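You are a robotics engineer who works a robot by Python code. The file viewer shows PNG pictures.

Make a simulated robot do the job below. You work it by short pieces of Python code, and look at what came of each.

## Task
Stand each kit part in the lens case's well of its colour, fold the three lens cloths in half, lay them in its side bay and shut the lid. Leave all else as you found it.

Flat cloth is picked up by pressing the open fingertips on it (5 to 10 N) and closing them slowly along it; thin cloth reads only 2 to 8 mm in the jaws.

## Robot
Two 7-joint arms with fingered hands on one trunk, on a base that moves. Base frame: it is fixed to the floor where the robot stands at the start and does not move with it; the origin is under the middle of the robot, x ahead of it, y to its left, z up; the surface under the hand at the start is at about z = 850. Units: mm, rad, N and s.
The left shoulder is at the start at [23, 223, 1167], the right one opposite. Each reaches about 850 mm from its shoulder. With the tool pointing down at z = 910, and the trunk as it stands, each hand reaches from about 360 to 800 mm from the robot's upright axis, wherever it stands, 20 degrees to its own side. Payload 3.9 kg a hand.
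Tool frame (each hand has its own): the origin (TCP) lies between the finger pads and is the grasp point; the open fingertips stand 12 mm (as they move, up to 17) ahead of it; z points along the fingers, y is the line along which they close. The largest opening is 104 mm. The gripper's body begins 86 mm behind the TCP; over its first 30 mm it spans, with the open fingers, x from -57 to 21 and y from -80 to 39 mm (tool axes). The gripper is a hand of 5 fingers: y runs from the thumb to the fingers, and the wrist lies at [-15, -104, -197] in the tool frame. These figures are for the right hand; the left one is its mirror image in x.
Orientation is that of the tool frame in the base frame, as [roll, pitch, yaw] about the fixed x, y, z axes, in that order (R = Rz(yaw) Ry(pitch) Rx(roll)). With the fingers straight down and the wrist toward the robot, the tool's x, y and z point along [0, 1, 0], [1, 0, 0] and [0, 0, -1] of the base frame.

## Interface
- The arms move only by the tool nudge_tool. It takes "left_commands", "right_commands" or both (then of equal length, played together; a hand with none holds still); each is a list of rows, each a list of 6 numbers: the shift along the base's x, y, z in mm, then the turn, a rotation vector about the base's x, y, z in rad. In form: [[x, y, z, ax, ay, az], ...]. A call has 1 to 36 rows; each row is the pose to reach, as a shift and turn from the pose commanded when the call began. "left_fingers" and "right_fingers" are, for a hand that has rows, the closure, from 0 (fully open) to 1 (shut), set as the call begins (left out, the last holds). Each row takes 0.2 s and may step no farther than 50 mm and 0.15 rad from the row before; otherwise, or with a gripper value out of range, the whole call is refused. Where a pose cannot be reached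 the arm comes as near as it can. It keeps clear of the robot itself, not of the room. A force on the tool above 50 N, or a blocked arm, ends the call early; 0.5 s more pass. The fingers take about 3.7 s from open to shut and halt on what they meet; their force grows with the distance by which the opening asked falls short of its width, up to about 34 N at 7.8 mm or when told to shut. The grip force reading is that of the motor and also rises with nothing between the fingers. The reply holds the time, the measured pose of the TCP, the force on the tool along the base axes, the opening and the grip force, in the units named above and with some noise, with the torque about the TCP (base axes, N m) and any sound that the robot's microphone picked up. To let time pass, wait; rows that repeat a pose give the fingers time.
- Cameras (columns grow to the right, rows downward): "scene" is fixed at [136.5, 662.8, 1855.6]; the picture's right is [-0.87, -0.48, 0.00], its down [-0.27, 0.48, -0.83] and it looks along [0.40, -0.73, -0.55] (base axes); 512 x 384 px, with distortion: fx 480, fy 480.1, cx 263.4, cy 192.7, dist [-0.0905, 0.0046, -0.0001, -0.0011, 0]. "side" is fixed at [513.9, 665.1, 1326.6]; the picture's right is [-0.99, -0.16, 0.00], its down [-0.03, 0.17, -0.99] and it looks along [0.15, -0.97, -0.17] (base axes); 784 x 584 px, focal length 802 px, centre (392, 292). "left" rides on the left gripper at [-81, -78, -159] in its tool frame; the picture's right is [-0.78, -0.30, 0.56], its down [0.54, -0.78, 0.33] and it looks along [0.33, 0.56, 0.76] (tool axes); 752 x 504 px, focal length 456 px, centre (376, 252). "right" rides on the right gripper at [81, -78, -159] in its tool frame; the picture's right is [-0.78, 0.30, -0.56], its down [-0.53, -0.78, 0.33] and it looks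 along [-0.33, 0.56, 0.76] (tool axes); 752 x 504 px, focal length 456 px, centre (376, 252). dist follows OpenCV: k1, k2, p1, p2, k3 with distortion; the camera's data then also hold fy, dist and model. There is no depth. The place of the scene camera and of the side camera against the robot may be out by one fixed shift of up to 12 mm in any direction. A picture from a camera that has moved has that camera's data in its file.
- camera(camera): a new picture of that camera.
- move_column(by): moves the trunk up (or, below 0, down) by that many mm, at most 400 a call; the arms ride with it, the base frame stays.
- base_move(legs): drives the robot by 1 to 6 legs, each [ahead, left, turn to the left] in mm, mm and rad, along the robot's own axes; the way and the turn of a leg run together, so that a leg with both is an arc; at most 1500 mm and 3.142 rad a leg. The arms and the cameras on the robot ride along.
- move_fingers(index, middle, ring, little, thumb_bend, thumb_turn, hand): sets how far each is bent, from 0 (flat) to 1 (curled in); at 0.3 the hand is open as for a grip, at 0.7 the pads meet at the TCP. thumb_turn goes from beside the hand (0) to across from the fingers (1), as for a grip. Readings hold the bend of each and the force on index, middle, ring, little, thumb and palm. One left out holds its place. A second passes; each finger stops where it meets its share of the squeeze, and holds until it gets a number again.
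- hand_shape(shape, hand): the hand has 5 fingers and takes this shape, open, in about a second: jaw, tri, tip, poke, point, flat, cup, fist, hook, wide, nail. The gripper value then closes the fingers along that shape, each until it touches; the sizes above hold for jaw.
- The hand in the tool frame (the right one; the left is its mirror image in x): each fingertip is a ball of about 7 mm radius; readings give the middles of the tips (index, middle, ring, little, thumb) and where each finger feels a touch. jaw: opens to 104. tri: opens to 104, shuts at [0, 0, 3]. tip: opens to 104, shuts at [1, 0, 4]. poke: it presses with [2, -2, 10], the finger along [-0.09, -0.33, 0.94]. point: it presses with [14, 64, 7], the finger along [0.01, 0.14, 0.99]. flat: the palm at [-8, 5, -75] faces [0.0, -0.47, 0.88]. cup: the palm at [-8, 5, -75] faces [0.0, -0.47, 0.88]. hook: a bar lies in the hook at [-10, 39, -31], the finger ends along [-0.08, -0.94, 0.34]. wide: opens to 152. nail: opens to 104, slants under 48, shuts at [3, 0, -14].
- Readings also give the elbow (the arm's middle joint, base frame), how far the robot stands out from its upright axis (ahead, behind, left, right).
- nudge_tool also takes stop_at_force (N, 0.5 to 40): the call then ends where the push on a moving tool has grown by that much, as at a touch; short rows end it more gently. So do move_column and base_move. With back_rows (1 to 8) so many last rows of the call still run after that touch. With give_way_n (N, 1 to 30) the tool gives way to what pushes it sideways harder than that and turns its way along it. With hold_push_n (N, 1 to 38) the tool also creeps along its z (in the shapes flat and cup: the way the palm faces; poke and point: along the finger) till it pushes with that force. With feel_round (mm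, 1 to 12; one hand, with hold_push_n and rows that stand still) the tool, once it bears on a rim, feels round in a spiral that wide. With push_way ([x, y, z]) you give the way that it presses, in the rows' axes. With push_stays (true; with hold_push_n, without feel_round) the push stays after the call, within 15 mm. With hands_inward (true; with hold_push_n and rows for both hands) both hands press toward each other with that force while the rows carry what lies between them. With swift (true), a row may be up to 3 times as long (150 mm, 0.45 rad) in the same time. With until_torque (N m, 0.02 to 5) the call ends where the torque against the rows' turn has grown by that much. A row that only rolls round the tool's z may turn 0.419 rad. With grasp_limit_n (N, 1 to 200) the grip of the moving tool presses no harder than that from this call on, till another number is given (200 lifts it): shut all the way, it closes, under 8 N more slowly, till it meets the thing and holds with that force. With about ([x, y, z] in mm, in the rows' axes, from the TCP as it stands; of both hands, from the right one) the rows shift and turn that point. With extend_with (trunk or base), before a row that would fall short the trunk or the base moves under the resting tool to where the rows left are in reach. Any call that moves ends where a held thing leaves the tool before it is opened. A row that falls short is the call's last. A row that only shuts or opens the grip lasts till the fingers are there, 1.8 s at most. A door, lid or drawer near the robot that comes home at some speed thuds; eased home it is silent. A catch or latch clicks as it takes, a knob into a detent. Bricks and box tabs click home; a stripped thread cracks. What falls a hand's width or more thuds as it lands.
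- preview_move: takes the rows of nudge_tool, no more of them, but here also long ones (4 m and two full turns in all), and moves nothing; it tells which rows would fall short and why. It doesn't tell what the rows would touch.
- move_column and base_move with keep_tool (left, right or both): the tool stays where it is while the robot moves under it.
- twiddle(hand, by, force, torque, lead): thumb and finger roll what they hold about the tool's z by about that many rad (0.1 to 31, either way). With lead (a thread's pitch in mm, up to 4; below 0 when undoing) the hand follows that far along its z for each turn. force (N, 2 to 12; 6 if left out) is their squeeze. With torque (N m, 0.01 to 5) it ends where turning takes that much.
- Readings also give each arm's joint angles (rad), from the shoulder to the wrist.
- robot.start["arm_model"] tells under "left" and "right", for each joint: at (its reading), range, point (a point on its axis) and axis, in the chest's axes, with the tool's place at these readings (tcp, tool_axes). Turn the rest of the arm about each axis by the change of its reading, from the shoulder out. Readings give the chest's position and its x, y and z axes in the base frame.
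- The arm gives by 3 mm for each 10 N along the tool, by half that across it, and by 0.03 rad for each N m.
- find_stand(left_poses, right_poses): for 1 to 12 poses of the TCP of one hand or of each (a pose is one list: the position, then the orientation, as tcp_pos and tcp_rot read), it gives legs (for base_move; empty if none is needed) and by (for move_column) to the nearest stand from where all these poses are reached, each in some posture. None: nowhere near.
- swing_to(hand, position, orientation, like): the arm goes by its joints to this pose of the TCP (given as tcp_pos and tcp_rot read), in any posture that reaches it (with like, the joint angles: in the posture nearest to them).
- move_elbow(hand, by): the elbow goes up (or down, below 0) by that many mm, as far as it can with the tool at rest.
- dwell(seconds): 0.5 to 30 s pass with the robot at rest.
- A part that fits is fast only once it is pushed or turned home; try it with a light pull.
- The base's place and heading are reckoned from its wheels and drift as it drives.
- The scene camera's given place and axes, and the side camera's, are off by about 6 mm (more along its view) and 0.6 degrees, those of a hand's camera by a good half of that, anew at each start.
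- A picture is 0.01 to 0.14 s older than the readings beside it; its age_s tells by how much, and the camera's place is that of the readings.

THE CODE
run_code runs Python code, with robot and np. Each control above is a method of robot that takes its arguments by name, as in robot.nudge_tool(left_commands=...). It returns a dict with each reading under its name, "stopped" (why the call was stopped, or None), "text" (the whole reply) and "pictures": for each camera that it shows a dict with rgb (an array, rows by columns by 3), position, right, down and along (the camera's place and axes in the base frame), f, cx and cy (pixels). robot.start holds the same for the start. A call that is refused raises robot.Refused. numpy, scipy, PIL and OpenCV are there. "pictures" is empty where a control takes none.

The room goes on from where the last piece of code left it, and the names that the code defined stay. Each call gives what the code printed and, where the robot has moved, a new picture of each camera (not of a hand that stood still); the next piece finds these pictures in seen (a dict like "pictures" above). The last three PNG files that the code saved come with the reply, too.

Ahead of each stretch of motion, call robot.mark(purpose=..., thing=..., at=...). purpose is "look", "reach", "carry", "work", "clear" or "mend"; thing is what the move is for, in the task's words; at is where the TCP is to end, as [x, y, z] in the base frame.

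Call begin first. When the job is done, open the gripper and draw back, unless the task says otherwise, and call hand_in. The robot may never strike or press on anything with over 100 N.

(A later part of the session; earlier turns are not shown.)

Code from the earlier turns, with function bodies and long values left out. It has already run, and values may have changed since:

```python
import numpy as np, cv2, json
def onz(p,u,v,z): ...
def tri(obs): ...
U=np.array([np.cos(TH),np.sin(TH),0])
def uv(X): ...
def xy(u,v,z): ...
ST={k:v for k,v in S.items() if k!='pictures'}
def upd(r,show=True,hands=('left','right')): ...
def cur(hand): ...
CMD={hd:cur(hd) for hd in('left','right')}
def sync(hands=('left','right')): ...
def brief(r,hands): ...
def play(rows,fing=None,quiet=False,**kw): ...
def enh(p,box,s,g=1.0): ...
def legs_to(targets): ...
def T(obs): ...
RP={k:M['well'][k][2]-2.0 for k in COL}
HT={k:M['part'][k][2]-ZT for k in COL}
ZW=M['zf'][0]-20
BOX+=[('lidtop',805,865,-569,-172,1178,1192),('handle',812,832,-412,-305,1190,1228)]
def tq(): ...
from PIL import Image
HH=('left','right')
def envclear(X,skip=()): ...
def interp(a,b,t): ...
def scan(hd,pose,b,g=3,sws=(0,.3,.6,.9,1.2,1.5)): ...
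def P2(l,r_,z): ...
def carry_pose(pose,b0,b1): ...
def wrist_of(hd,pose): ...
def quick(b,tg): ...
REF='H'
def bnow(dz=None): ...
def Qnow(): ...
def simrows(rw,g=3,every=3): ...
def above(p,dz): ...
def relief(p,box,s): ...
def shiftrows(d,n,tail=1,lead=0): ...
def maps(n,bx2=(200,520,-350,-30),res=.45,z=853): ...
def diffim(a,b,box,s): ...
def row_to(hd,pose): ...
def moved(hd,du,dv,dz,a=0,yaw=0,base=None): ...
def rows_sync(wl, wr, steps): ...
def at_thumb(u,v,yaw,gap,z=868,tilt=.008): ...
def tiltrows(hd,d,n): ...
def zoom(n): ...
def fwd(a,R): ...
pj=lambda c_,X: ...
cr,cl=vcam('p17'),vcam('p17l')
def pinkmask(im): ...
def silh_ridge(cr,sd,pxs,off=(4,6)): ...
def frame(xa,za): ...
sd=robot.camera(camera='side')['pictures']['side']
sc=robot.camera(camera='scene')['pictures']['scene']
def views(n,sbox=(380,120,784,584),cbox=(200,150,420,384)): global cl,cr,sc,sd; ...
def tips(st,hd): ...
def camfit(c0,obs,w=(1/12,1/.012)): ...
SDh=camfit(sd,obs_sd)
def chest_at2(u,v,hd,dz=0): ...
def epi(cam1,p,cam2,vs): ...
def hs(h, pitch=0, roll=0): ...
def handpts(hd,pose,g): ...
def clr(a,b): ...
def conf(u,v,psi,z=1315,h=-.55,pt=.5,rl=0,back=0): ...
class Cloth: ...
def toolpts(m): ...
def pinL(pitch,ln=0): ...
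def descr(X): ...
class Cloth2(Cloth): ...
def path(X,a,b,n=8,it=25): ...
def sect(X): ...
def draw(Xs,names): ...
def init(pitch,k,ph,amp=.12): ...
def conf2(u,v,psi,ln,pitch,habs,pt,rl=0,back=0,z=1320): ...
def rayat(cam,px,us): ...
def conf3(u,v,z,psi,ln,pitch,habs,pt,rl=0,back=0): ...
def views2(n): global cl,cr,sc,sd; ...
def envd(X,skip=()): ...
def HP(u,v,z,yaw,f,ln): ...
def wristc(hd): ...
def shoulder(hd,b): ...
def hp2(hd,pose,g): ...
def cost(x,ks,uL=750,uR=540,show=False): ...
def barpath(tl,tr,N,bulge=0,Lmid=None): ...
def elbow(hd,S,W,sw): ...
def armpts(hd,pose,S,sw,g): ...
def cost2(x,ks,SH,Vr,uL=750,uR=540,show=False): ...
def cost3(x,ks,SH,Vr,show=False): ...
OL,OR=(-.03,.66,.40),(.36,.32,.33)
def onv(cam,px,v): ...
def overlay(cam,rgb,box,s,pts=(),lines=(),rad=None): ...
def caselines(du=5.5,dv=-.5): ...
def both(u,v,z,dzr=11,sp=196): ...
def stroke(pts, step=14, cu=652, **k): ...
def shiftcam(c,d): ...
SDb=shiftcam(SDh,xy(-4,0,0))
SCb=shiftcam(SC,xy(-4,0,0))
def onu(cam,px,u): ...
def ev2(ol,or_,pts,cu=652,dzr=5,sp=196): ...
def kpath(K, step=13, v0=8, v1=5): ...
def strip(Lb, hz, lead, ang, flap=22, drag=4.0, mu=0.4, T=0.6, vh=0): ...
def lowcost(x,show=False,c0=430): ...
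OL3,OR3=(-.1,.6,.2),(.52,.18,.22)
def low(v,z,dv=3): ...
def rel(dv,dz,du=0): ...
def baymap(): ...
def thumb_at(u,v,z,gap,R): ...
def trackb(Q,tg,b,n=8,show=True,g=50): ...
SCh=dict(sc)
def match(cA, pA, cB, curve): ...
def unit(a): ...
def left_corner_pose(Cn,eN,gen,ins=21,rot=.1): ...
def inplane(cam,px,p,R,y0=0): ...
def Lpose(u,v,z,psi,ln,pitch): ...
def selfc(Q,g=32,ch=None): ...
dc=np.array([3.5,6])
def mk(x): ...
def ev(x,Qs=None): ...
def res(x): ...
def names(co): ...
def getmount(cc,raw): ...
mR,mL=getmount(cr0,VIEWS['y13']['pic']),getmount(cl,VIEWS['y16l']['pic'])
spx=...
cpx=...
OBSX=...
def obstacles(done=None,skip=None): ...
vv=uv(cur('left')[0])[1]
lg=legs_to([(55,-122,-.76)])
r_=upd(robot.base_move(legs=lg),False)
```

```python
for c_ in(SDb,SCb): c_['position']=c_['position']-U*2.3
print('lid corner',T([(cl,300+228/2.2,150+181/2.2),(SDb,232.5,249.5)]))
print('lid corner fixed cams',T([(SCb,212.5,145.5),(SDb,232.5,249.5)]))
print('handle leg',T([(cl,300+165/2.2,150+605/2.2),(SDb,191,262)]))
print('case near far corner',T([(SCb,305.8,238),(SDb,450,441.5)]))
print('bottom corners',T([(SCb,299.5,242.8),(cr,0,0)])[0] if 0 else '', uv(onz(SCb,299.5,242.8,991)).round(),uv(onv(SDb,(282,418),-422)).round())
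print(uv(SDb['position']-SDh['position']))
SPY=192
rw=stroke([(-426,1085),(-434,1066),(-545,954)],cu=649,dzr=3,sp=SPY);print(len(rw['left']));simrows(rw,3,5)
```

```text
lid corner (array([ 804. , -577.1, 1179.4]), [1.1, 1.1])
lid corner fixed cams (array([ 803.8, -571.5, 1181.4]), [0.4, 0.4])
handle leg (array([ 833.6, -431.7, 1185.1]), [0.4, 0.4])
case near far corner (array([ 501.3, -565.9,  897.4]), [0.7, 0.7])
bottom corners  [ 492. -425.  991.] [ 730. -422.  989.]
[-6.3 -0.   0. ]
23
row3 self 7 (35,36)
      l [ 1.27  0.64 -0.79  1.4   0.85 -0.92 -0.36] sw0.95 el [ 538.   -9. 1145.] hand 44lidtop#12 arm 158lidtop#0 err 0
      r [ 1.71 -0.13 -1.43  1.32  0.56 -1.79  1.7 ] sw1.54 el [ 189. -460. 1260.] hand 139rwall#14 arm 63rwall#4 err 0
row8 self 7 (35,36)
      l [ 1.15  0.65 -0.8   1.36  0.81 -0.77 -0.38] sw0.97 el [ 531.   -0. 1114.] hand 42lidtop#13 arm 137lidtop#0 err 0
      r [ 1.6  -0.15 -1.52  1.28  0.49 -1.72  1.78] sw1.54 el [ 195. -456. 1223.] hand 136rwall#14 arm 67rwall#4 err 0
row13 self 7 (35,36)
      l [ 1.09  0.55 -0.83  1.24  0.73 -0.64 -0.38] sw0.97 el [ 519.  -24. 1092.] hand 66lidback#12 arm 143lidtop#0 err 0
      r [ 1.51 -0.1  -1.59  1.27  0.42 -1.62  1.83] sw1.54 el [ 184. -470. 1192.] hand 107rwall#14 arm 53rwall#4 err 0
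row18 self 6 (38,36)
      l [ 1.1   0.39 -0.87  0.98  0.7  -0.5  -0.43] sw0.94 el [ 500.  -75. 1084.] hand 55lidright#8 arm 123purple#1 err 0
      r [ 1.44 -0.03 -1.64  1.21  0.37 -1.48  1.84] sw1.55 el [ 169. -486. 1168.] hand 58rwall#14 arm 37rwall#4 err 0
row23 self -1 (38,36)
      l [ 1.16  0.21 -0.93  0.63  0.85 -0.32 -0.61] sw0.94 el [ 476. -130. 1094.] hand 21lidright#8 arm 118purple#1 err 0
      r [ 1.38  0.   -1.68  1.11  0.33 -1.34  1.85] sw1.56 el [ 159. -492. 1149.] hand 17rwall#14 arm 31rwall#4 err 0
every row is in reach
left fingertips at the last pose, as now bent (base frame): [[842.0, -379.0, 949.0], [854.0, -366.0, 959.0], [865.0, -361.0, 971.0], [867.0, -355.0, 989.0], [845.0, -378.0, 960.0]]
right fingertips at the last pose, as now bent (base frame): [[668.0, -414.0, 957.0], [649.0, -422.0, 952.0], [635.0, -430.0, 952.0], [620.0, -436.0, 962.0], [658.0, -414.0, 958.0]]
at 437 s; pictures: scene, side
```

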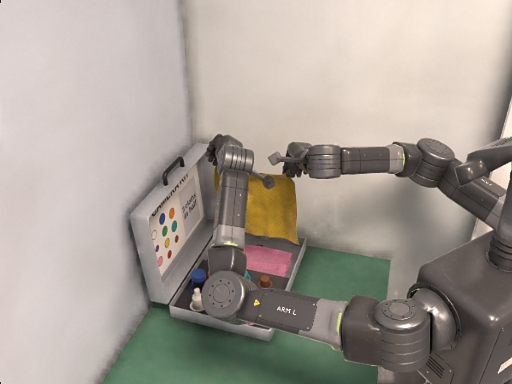

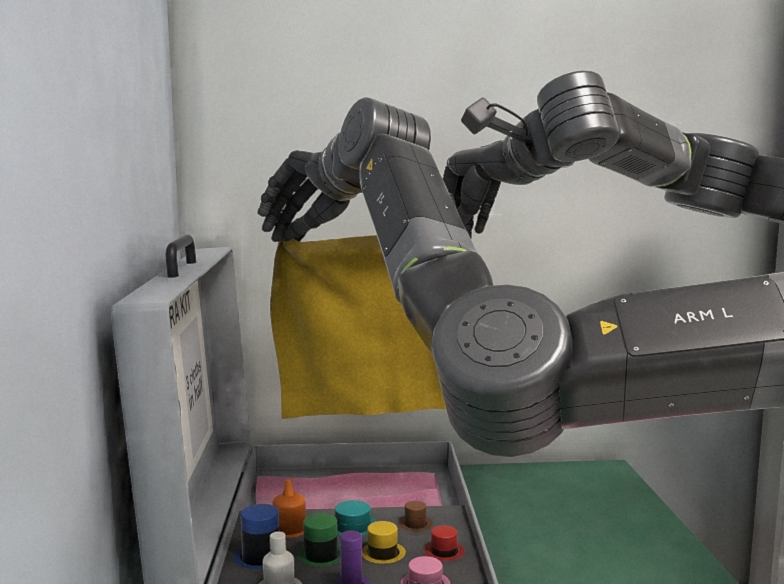

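```python
OR=(.36,.36,.33)
rw=stroke([(-425,1085),(-433,1066),(-545,954)],cu=650,dzr=3,sp=SPY)
pv=robot.preview_move(**{hd+'_commands':rw[hd].tolist() for hd in rw})['text'];print(pv[:60])
if 'every row is in reach' in pv:
    robot.mark(purpose='work',thing='yellow lens cloth',at=xy(746,-545,954).tolist())
    play(rw)
    views2('y19');baymap()
    Image.fromarray(enh(sd,np.array([220,380,480,560]),4)).save('a.png')
```

```text
every row is in reach
left fingertips at the last pose, as n
[441.6] left uv[ 745.7 -545.4  955.1] err[-0.2 -0.4  1.1] 0.008 F[-3.0, -0.4, 0.0] gap 0.0 gf 33.8 ff[0.0, 0.1, 0.1, 0.1, 0.0, 0.0] elbow[ 472. -130. 1097.] q[1.164, 0.213, -0.916, 0.621, 0.892, -0.321, -0.67]
[441.6] right uv[ 553.5 -544.3  957.3] err[-0.7  0.6  0.3] 0.003 F[2.7, 0.1, 0.4] gap 0.0 gf 33.9 ff[0.0, 0.1, 0.0, 0.1, 0.1, 0.0] elbow[ 151. -495. 1143.] q[1.361, 0.017, -1.66, 1.141, 0.274, -1.333, 1.876]
    left joints allow a turn about the tool's z of: [0.0, 0.0] | right joints allow a turn about the tool's z of: [0.873, -1.571] | stops so far: 4
at 442 s; pictures: scene, right, left, side, m1.png, a.png
```

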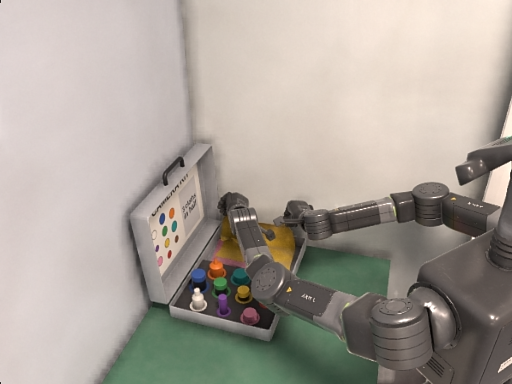

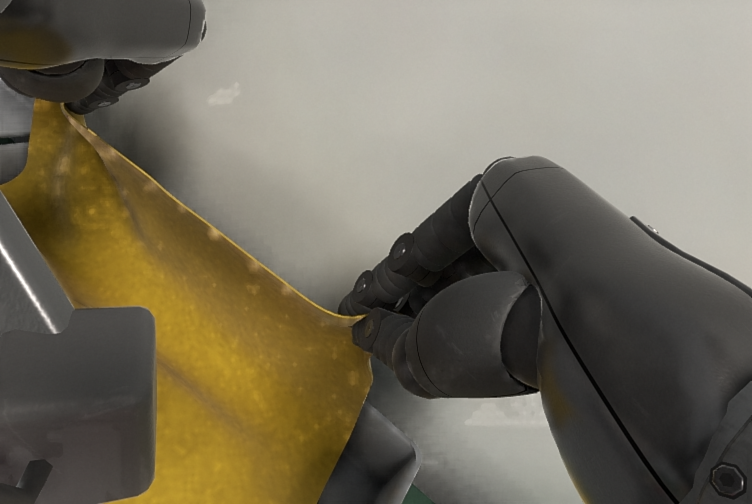

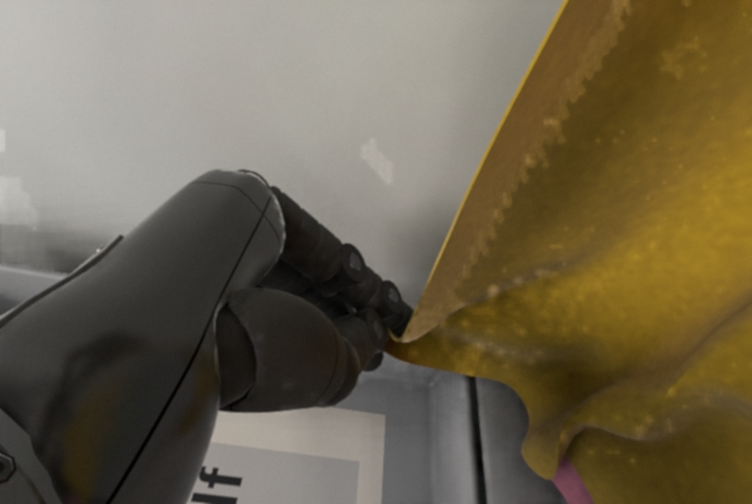

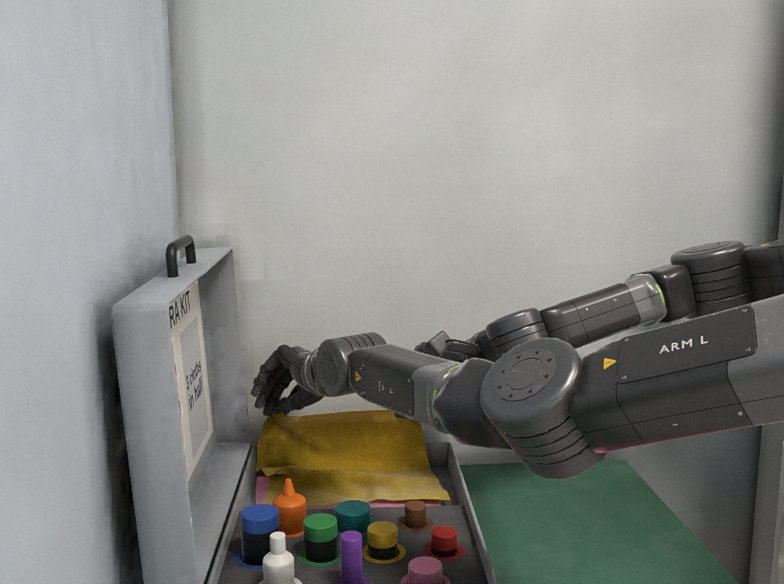

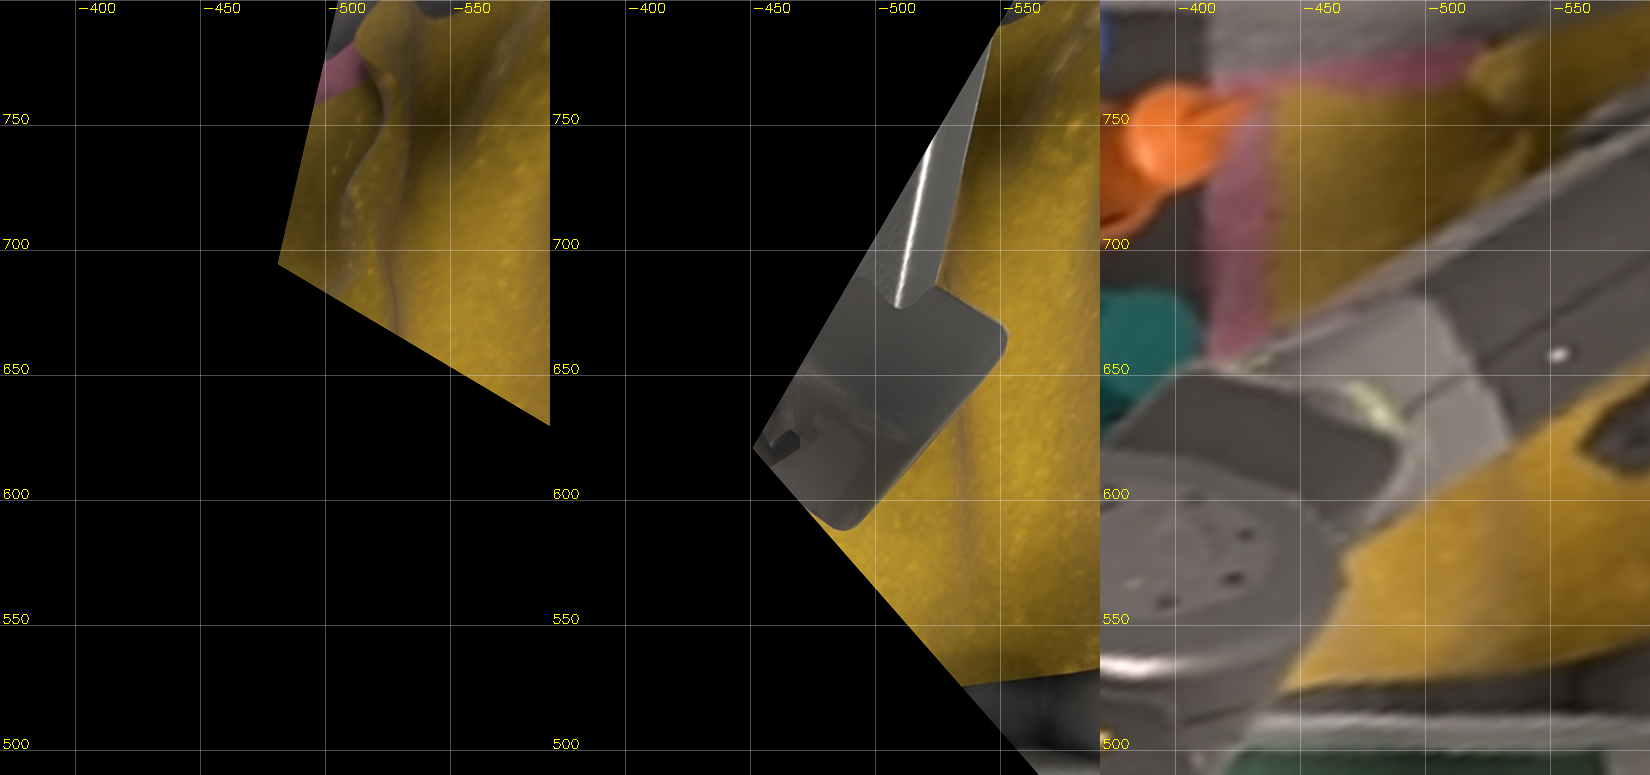

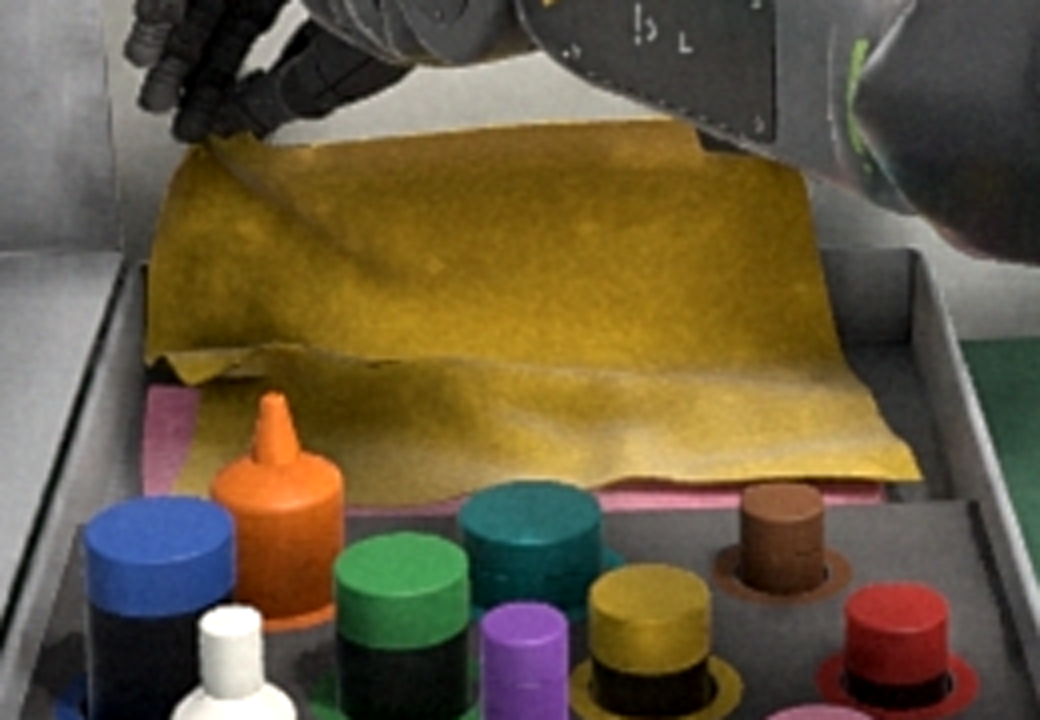

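```python
Image.fromarray(enh(sc,np.array([200,205,320,300]),9)).save('b.png')
Image.fromarray(enh(sd,np.array([245,440,465,530]),5)).save('a.png')
for px in [(450,500),(400,500.5),(335,505),(262,504)]:
    print(px,[ (uv(onz(SDb,*px,z)).round().tolist(),pj(SCb,onz(SDb,*px,z)).round(1).tolist()) for z in(870,876,882)])
```

```text
(450, 500) [([518.0, -430.0, 870.0], [[290.0, 271.5]]), ([520.0, -417.0, 876.0], [[288.4, 272.7]]), ([521.0, -404.0, 882.0], [[286.8, 273.9]])]
(400, 500.5) [([583.0, -433.0, 870.0], [[269.6, 266.8]]), ([583.0, -420.0, 876.0], [[268.2, 268.0]]), ([584.0, -407.0, 882.0], [[266.7, 269.2]])]
(335, 505) [([666.0, -425.0, 870.0], [[242.8, 263.2]]), ([666.0, -412.0, 876.0], [[241.5, 264.4]]), ([666.0, -400.0, 882.0], [[240.1, 265.6]])]
(262, 504) [([760.0, -434.0, 870.0], [[215.6, 255.6]]), ([758.0, -421.0, 876.0], [[214.4, 256.8]]), ([757.0, -408.0, 882.0], [[213.1, 258.0]])]
at 442 s; pictures: b.png, a.png
```

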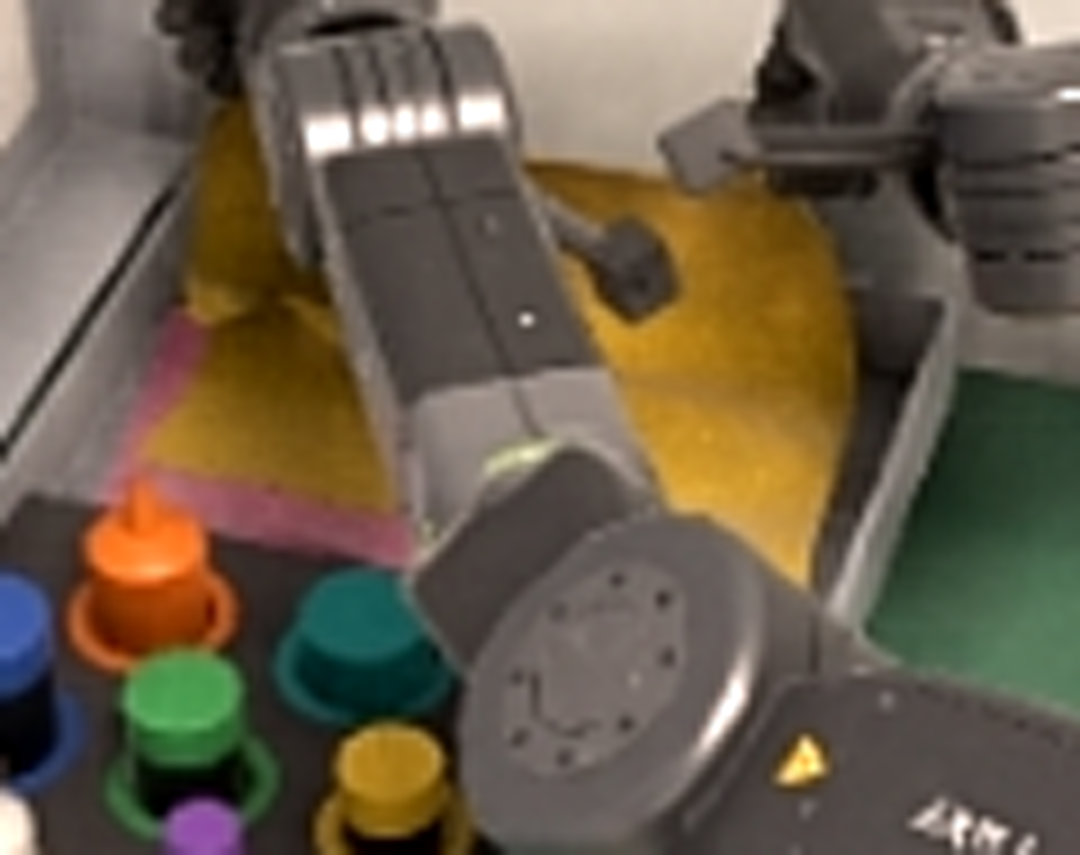

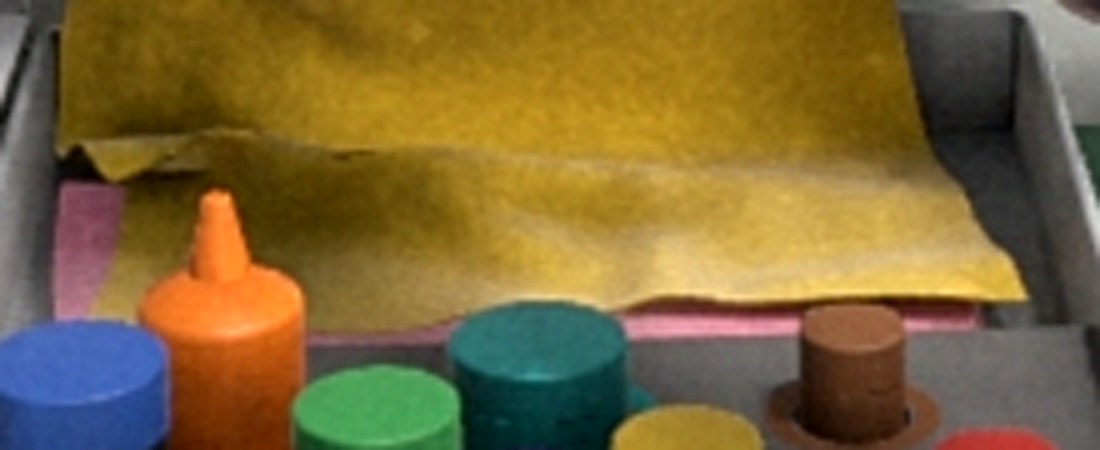

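```python
for px in [(430,474),(350,474),(262,477),(430,473),(350,470),(291,466),(268,476),(257,470)]:
    print(px,[uv(onv(SDb,px,v)).round().tolist() for v in(-490,-510,-530,-550)])
sn=[(421,424),(424,445),(427,460),(431,473),(437,481),(446,490),(450,500)]
for px in [(370,360),(371,380),(366,402),(355,428),(345,450),(332,477),(320,500)]: print('near',px,match(cr,np.array(px)+dc,SDb,sn))
sf=[(270,415),(264,424),(260,437),(257.5,452),(257,470),(261,469),(267,476),(269,478),(269,486),(264,503)]
for px in [(420,365),(470,375),(510,382),(525,400),(527,430),(522,455),(548,480),(570,462),(600,500)]: print('far',px,match(cl,px,SDb,sf))
Image.fromarray(enh(cl,np.array([360,280,752,504]),3)).save('b.png')
```

```text
(430, 474) [[538.0, -490.0, 880.0], [536.0, -510.0, 872.0], [534.0, -530.0, 863.0], [531.0, -550.0, 854.0]]
(350, 474) [[647.0, -490.0, 884.0], [647.0, -510.0, 875.0], [647.0, -530.0, 866.0], [647.0, -550.0, 858.0]]
(262, 477) [[765.0, -490.0, 883.0], [767.0, -510.0, 874.0], [770.0, -530.0, 865.0], [772.0, -550.0, 857.0]]
(430, 473) [[538.0, -490.0, 882.0], [536.0, -510.0, 873.0], [534.0, -530.0, 865.0], [531.0, -550.0, 856.0]]
(350, 470) [[647.0, -490.0, 889.0], [647.0, -510.0, 881.0], [647.0, -530.0, 872.0], [647.0, -550.0, 864.0]]
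(291, 466) [[726.0, -490.0, 897.0], [727.0, -510.0, 889.0], [729.0, -530.0, 881.0], [730.0, -550.0, 872.0]]
(268, 476) [[757.0, -490.0, 884.0], [759.0, -510.0, 875.0], [761.0, -530.0, 867.0], [763.0, -550.0, 858.0]]
(257, 470) [[771.0, -490.0, 893.0], [774.0, -510.0, 884.0], [776.0, -530.0, 876.0], [779.0, -550.0, 868.0]]
near (370, 360) (array([ 544.6, -569.6,  923.8]), np.float64(1.3))
near (371, 380) (array([ 537.4, -593.4,  891.4]), np.float64(0.0))
near (366, 402) (array([ 530.5, -613. ,  855.4]), np.float64(0.0))
near (355, 428) (array([ 525.7, -606.6,  837.5]), np.float64(0.0))
near (345, 450) (array([ 522.9, -590.9,  834.4]), np.float64(0.0))
near (332, 477) (array([ 520.8, -568. ,  838. ]), np.float64(0.0))
near (320, 500) (array([ 519.8, -549.8,  842. ]), np.float64(0.0))
far (420, 365) (array([ 768.2, -547.4,  930.8]), np.float64(0.0))
far (470, 375) (array([ 775.7, -551.6,  902.3]), np.float64(0.1))
far (510, 382) (array([ 778.1, -553.4,  879.4]), np.float64(0.1))
far (525, 400) (array([ 777.7, -544.8,  872.9]), np.float64(0.1))
far (527, 430) (array([ 772.5, -527.2,  878. ]), np.float64(0.0))
far (522, 455) (array([ 772.8, -515.6,  882.4]), np.float64(0.0))
far (548, 480) (array([ 760.6, -502.4,  880. ]), np.float64(0.0))
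far (570, 462) (array([ 757.8, -509.9,  870. ]), np.float64(0.1))
far (600, 500) (array([ 758.9, -497.3,  859.3]), np.float64(0.1))
at 442 s; pictures: b.png
```

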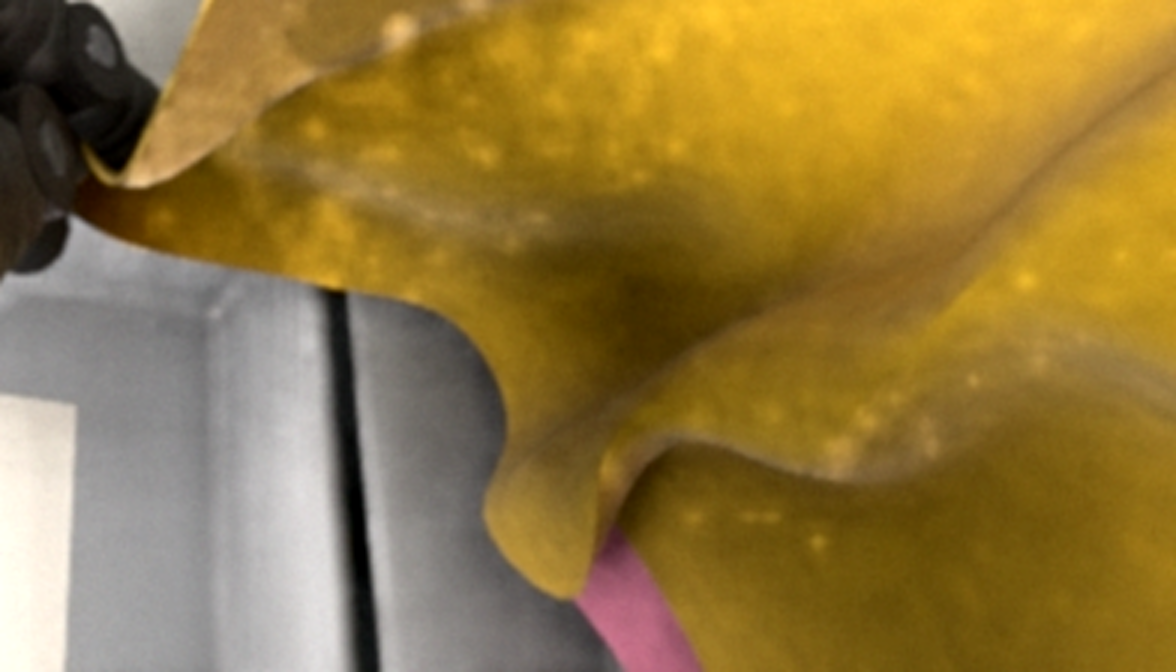

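```python
te=np.array([(75,120),(110,148),(160,187),(205,224),(250,260),(290,290),(325,311),(350,318)])+dc
for px in [(570,0),(545,55),(520,115),(490,172),(460,230),(430,290),(412,333)]: print(px,match(cl,px,cr,te),match(cl,px,SDb,[(272,414),(285,416.5),(300,415.5),(320,413.5),(350,411.5),(375,410),(394,410.5)]))
print(uv(tips(ST,'left')).round(),uv(tips(ST,'right')).round())
```

```text
(570, 0) (array([ 609.2, -531.7,  958.4]), np.float64(1.1)) (array([ 609.2, -531.7,  958.4]), np.float64(0.5))
(545, 55) (array([ 619.4, -531.8,  957.4]), np.float64(0.1)) (array([ 618.5, -529.2,  958.5]), np.float64(0.8))
(520, 115) (array([ 634. , -535. ,  954.3]), np.float64(0.0)) (array([ 629.2, -524.9,  958.7]), np.float64(1.4))
(490, 172) (array([ 651.1, -536. ,  953.3]), np.float64(0.0)) (array([ 640.3, -519.5,  960.6]), np.float64(1.1))
(460, 230) (array([ 673.4, -537.2,  952. ]), np.float64(0.0)) (array([ 651.5, -512.2,  963.1]), np.float64(0.7))
(430, 290) (array([ 704.1, -538.5,  949.8]), np.float64(0.0)) (array([ 662.1, -502.9,  966.3]), np.float64(0.4))
(412, 333) (array([ 719. , -530.1,  951.3]), np.float64(13.8)) (array([ 668.6, -495.4,  968.3]), np.float64(0.6))
[[ 743. -553.  949.]
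 [ 757. -543.  959.]
 [ 768. -540.  970.]
 [ 772. -534.  989.]
 [ 746. -552.  960.]] [[ 564. -549.  957.]
 [ 544. -552.  951.]
 [ 529. -557.  951.]
 [ 513. -561.  960.]
 [ 554. -546.  957.]]
at 442 s; pictures: none, as the robot has not moved
```

```python
rw=kpath([(650,-545,954,3,0,SPY),(649,-546,1022,1,0,SPY)],step=14);print(len(rw['left']))
pv=robot.preview_move(**{hd+'_commands':rw[hd].tolist() for hd in rw})['text'];print(pv[:60])
if 'every row is in reach' in pv:
    robot.mark(purpose='mend',thing='yellow lens cloth (pleat in lower half)',at=xy(745,-546,1022).tolist())
    play(rw)
    views2('y20')
    Image.fromarray(enh(sd,np.array([220,340,480,540]),4)).save('a.png');Image.fromarray(enh(sc,np.array([200,185,320,300]),8)).save('b.png')
```

```text
6
every row is in reach
left fingertips at the last pose, as n
[443.2] left uv[ 744.3 -545.7 1023.3] err[-0.8  0.2  1.3] 0.008 F[-2.9, -0.1, -0.6] gap 0.0 gf 34.1 ff[0.1, 0.0, 0.0, 0.0, 0.0, 0.0] elbow[ 487. -120. 1115.] q[1.223, 0.264, -0.883, 0.775, 0.784, -0.49, -0.538]
[443.2] right uv[ 552.5 -544.8 1023.2] err[-0.8  1.1  0.2] 0.002 F[2.3, 0.2, 0.1] gap 0.0 gf 33.8 ff[0.0, 0.0, 0.0, 0.0, 0.0, 0.0] elbow[ 150. -506. 1178.] q[1.47, 0.047, -1.606, 1.223, 0.367, -1.407, 1.799]
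    left joints allow a turn about the tool's z of: [0.524, -1.047] | right joints allow a turn about the tool's z of: [0.873, -1.222] | stops so far: 4
at 444 s; pictures: scene, right, left, side, a.png, b.png
```

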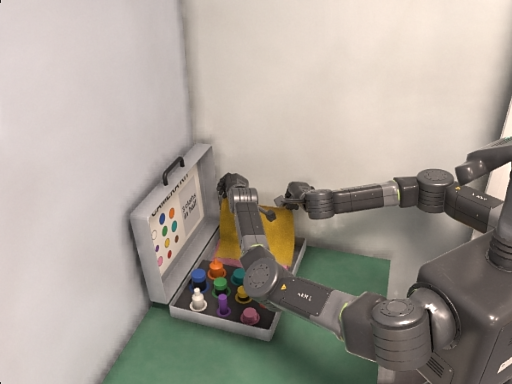

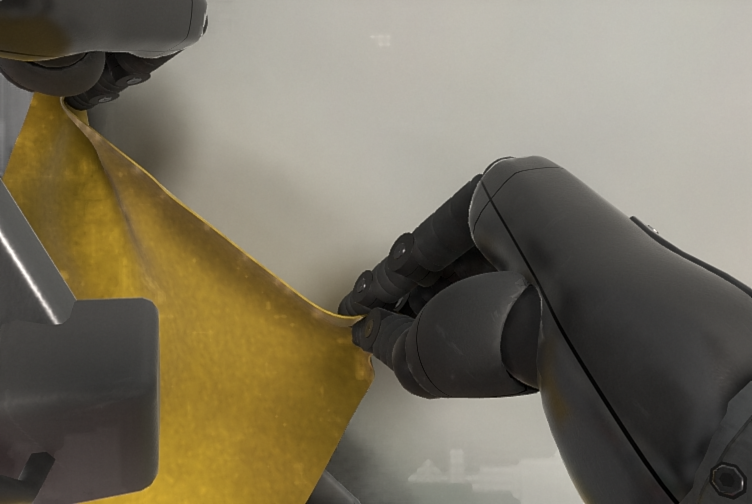

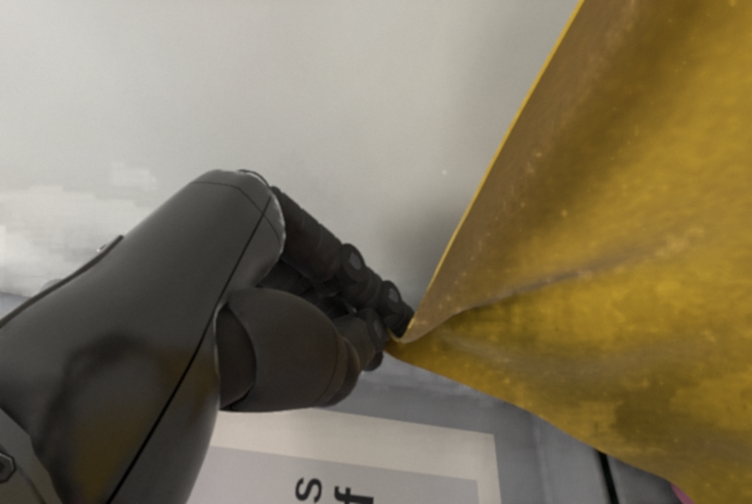

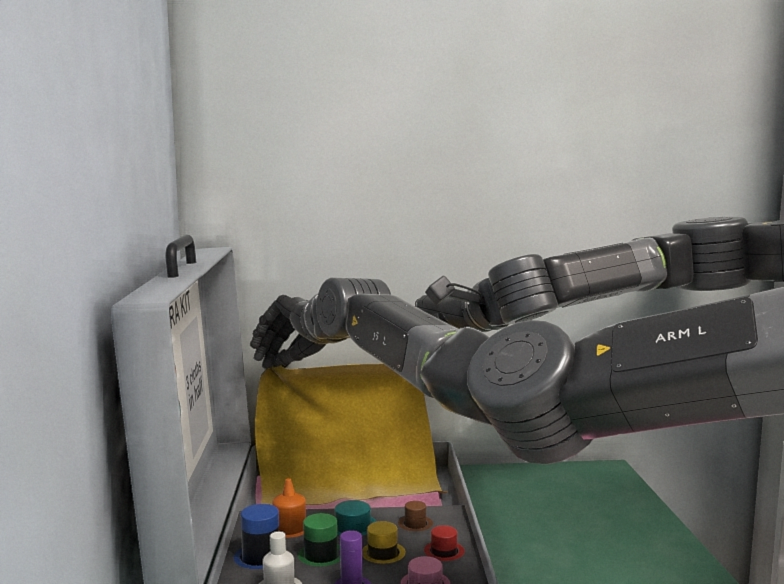

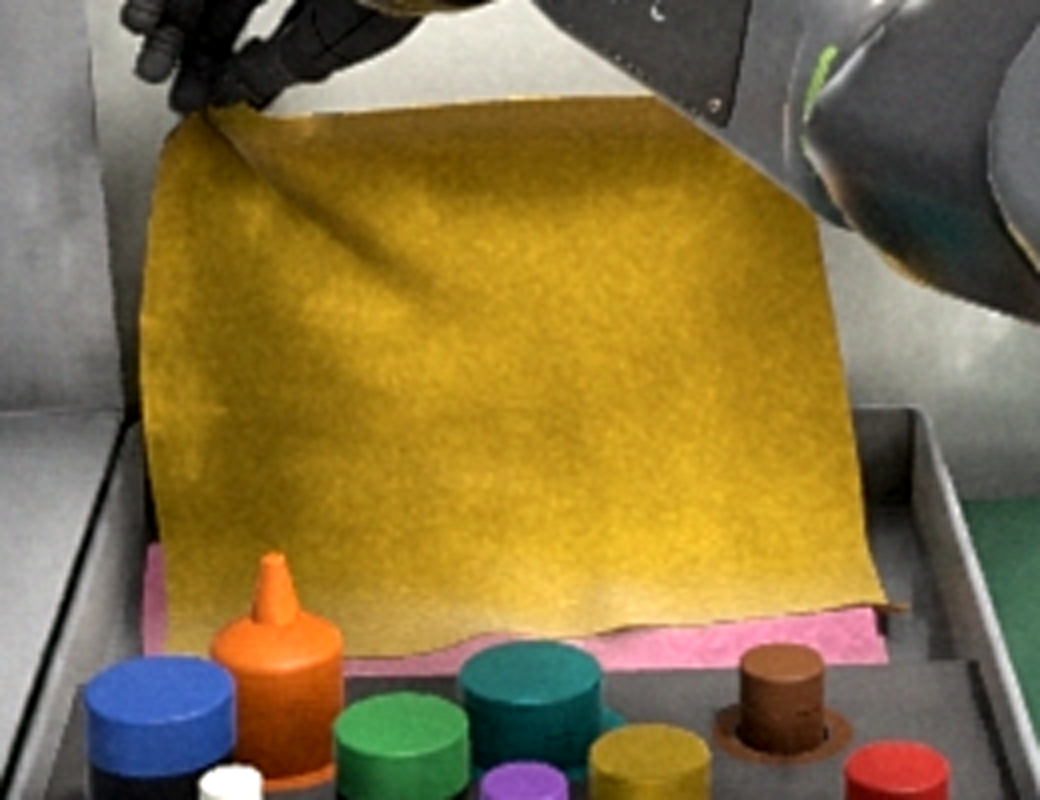

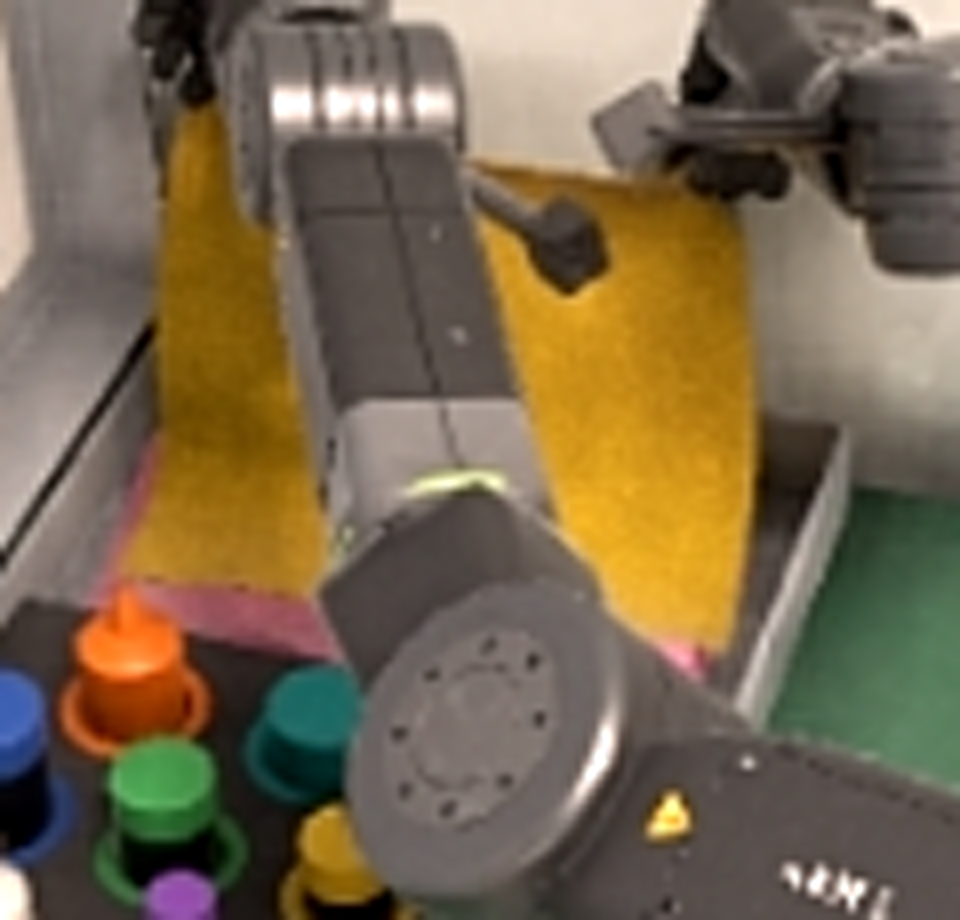

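```python
print(T([(SDb,446.5,491.7),(SCb,290.8,266.5)]),T([(SDb,262,505),(SCb,214.3,257.3)]))
for px in [(400,494),(375,497),(345,499),(310,504)]: print(px,uv(onz(SDb,*px,871)).round())
```

```text
(array([ 520.3, -448.7,  873. ]), [0.1, 0.1]) (array([ 758. , -419.8,  875.3]), [0.1, 0.1])
(400, 494) [ 581. -450.  871.]
(375, 497) [ 614. -443.  871.]
(345, 499) [ 653. -440.  871.]
(310, 504) [ 698. -428.  871.]
at 444 s; pictures: none, as the robot has not moved
```

```python
def path2(K,step=13,v0=8,v1=5):
    # K: keyframes ((uL,vL,zL,oL),(uR,vR,zR,oR)); starts where the hands are commanded now
    ps=[(CMD['left'],CMD['right'])]+[(HP(*a[:3],*a[3]),HP(*b[:3],*b[3])) for a,b in K]
    ds=[max(np.linalg.norm(p[j][0]-q[j][0]) for j in(0,1)) for p,q in zip(ps[:-1],ps[1:])];s_=np.r_[0,np.cumsum(ds)];sg=np.linspace(0,s_[-1],400)
    vv=np.minimum(step(sg) if callable(step) else step,np.minimum(v0+.8*sg,v1+.5*(s_[-1]-sg)));t=np.r_[0,np.cumsum(np.diff(sg)/vv[1:])];n=int(np.ceil(t[-1]));o={'left':[],'right':[]}
    for q in np.interp(np.arange(1,n+1)/n*t[-1],t,sg):
        i=min(np.searchsorted(s_,q,side='right')-1,len(ds)-1);f=np.clip((q-s_[i])/ds[i],0,1)
        for j,hd in enumerate(('left','right')): o[hd].append(row_to(hd,interp(ps[i][j],ps[i+1][j],f)))
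    return {h:np.array(x) for h,x in o.items()}
bl=lambda a,b,t:tuple(np.array(a)*(1-t)+np.array(b)*t)
KY=[((744,-543,978,OL),(552,-548,966,OR)),
    ((743,-515,948,bl(OL,OL3,.3)),(551.5,-528,940,bl(OR,OR3,.3))),
    ((742,-478,917,bl(OL,OL3,.75)),(551,-496,913,bl(OR,OR3,.75))),
    ((741,-452,900,OL3),(551,-472,899,OR3))]
rw=path2(KY,step=12);print(len(rw['left']));simrows(rw,3,3)
for z in(892,886):
    print(z,envclear(handpts('left',HP(741,-440,z,*OL3),3)),envclear(handpts('left',HP(741,-440,z,*OL3),24)),envclear(handpts('right',HP(551,-462,z,*OR3),3)),envclear(handpts('right',HP(551,-462,z,*OR3),24)))
print(BOX)
```

```text
16
row1 self 8 (38,36)
      l [ 1.21  0.25 -0.88  0.76  0.77 -0.47 -0.53] sw0.90 el [ 487. -123. 1110.] hand 25lidright#8 arm 145near#4 err 0
      r [ 1.45  0.05 -1.62  1.21  0.35 -1.39  1.81] sw1.54 el [ 152. -507. 1172.] hand 15rwall#14 arm 16rwall#4 err 0
row4 self 7 (38,36)
      l [ 1.18  0.25 -0.89  0.73  0.77 -0.41 -0.55] sw0.91 el [ 483. -122. 1099.] hand 24lidright#8 arm 135purple#1 err 0
      r [ 1.4   0.04 -1.65  1.17  0.31 -1.35  1.85] sw1.54 el [ 152. -502. 1154.] hand 14rwall#14 arm 21rwall#4 err 0
row7 self 10 (38,36)
      l [ 1.14  0.28 -0.91  0.77  0.8  -0.42 -0.57] sw0.93 el [ 485. -109. 1088.] hand 33lidright#8 arm 116purple#1 err 0
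      r [ 1.37  0.01 -1.67  1.14  0.31 -1.33  1.85] sw1.54 el [ 156. -494. 1143.] hand 23rwall#14 arm 29rwall#4 err 0
row10 self 11 (38,36)
      l [ 1.1   0.34 -0.93  0.83  0.84 -0.48 -0.61] sw0.97 el [ 491.  -89. 1080.] hand 41lidlow#16 arm 101purple#1 err 0
      r [ 1.34 -0.03 -1.68  1.11  0.34 -1.33  1.8 ] sw1.53 el [ 163. -484. 1136.] hand 33near#8 arm 38cab#5 err 0
row13 self 11 (38,36)
      l [ 1.08  0.4  -0.95  0.89  0.89 -0.53 -0.66] sw1.01 el [ 497.  -71. 1075.] hand 27lidlow#8 arm 90purple#1 err 0
      r [ 1.32 -0.07 -1.68  1.08  0.39 -1.33  1.75] sw1.52 el [ 170. -471. 1130.] hand 19near#12 arm 49cab#5 err 0
row16 self 10 (38,36)
      l [ 1.05  0.45 -0.96  0.94  0.92 -0.57 -0.68] sw1.05 el [ 501.  -54. 1071.] hand 18lidlow#8 arm 81purple#0 err 0
      r [ 1.31 -0.11 -1.69  1.05  0.42 -1.34  1.71] sw1.51 el [ 177. -459. 1125.] hand 9near#12 arm 58cab#5 err 0
every row is in reach
left fingertips at the last pose, as now bent (base frame): [[817.0, -288.0, 893.0], [831.0, -278.0, 905.0], [843.0, -276.0, 916.0], [846.0, -275.0, 935.0], [820.0, -289.0, 904.0]]
right fingertips at the last pose, as now bent (base frame): [[650.0, -342.0, 897.0], [631.0, -351.0, 896.0], [618.0, -361.0, 897.0], [606.0, -369.0, 910.0], [640.0, -343.0, 899.0]]
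892 15far#8 16far#8 4near#12 11near#12
886 12far#8 12foam#17 2near#12 8near#12
[('near', 503, 507, -569, -175, 0, 897), ('left', 503, 787, -179, -175, 0, 897), ('far', 782, 790, -569, -175, 0, 897), ('right', 503, 787, -569, -565, 0, 897), ('rwall', 0, 999, -700, -598, 0, 2000), ('wall', 872, 999, -700, 700, 0, 2000), ('lidlow', 786, 845, -569, -173, 0, 905), ('lidleft', 784.55, 839.55, -178, -172, 900, 930), ('lidright', 784.55, 839.55, -569, -563, 900, 930), ('lidback', 830.55, 839.55, -569, -173, 900, 930), ('lidleft', 787.25, 842.25, -178, -172, 930, 960), ('lidright', 787.25, 842.25, -569, -563, 930, 960), ('lidback', 833.25, 842.25, -569, -173, 930, 960), ('lidleft', 789.95, 844.95, -178, -172, 960, 990), ('lidright', 789.95, 844.95, -569, -563, 960, 990), ('lidback', 835.95, 844.95, -569, -173, 960, 990), ('lidleft', 792.65, 847.65, -178, -172, 990, 1020), ('lidright', 792.65, 847.65, -569, -563, 990, 1020), ('lidback', 838.65, 847.65, -569, -173, 990, 1020), ('lidleft', 795.35, 850.35, -178, -172, 1020, 1050), ('lidright', 795.35, 850.35, -569, -563, 1020, 1050), ('lidback', 841.35, 850.35, -569, -173, 1020, 1050), ('lidleft', 798.05, 853.05, -178, -172, 1050, 1080), ('lidright', 798.05, 853.05, -569, -563, 1050, 1080), ('lidback', 844.05, 853.05, -569, -173, 1050, 1080), ('lidleft', 800.75, 855.75, -178, -172, 1080, 1110), ('lidright', 800.75, 855.75, -569, -563, 1080, 1110), ('lidback', 846.75, 855.75, -569, -173, 1080, 1110), ('lidleft', 803.45, 858.45, -178, -172, 1110, 1140), ('lidright', 803.45, 858.45, -569, -563, 1110, 1140), ('lidback', 849.45, 858.45, -569, -173, 1110, 1140), ('lidleft', 806.15, 861.15, -178, -172, 1140, 1170), ('lidright', 806.15, 861.15, -569, -563, 1140, 1170), ('lidback', 852.15, 861.15, -569, -173, 1140, 1170), ('lidleft', 808.85,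 863.85, -178, -172, 1170, 1200), ('lidright', 808.85, 863.85, -569, -563, 1170, 1200), ('lidback', 854.85, 863.85, -569, -173, 1170, 1200), ('lidtop', 805, 865, -569, -172, 1178, 1192), ('handle', 812, 832, -412, -305, 1190, 1228)]
at 444 s; pictures: scene, side
```

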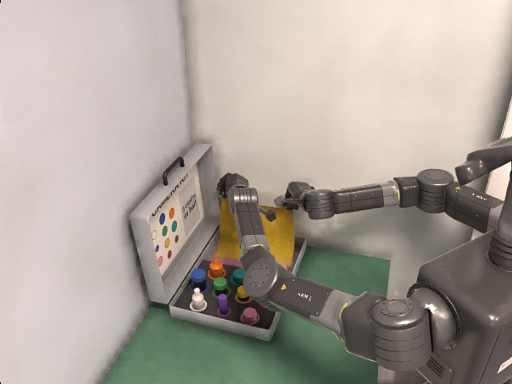

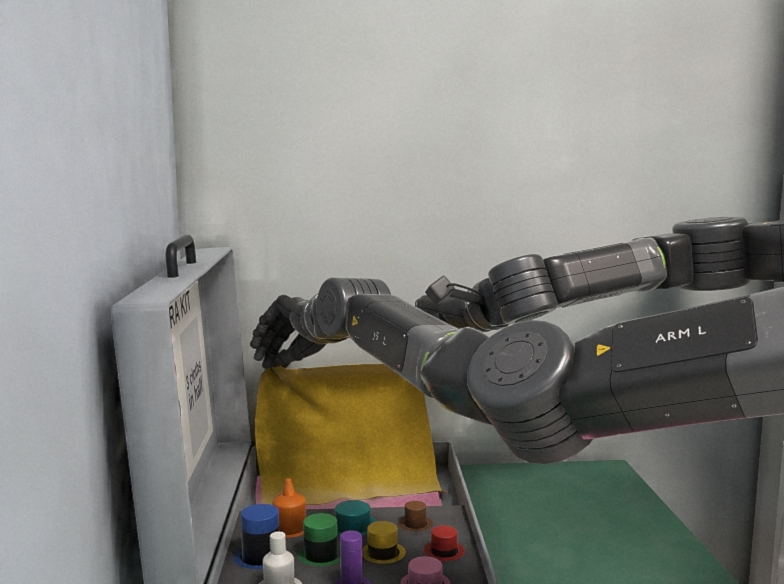

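```python
KY=[((744,-535,982,OL),(552.5,-547,976,OR)),
    ((743,-508,950,bl(OL,OL3,.3)),(552,-527,946,bl(OR,OR3,.3))),
    ((742,-474,919,bl(OL,OL3,.75)),(552,-495,916,bl(OR,OR3,.75))),
    ((742,-453,902,OL3),(552,-474,901,OR3))]
rw=path2(KY,step=12)
pv=robot.preview_move(**{hd+'_commands':rw[hd].tolist() for hd in rw})['text'];print(pv[:60])
if 'every row is in reach' in pv:
    robot.mark(purpose='work',thing='yellow lens cloth (fold in half)',at=xy(742,-453,902).tolist())
    play(rw)
    views2('y21');baymap()
    Image.fromarray(enh(sd,np.array([220,400,480,540]),4)).save('a.png');Image.fromarray(enh(sc,np.array([200,205,320,300]),8)).save('b.png')
```

```text
every row is in reach
left fingertips at the last pose, as n
[447.0] left uv[ 740.4 -451.9  902. ] err[-1.8  0.7  0. ] 0.005 F[-3.8, -1.0, -0.3] gap 0.0 gf 33.8 ff[0.1, 0.0, 0.0, 0.0, 0.1, 0.0] elbow[ 500.  -51. 1077.] q[1.063, 0.457, -0.993, 0.944, 0.93, -0.571, -0.668]
[447.0] right uv[ 551.3 -472.1  901.2] err[-1.1  1.7  0.2] 0.005 F[3.2, 1.1, 0.7] gap 0.0 gf 34.0 ff[0.0, 0.0, 0.1, 0.0, 0.0, 0.0] elbow[ 171. -458. 1119.] q[1.279, -0.106, -1.63, 1.056, 0.368, -1.353, 1.684]
    left joints allow a turn about the tool's z of: [0.698, -1.222] | right joints allow a turn about the tool's z of: [0.524, -1.222] | stops so far: 4
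at 449 s; pictures: scene, right, left, side, m1.png, a.png, b.png
```

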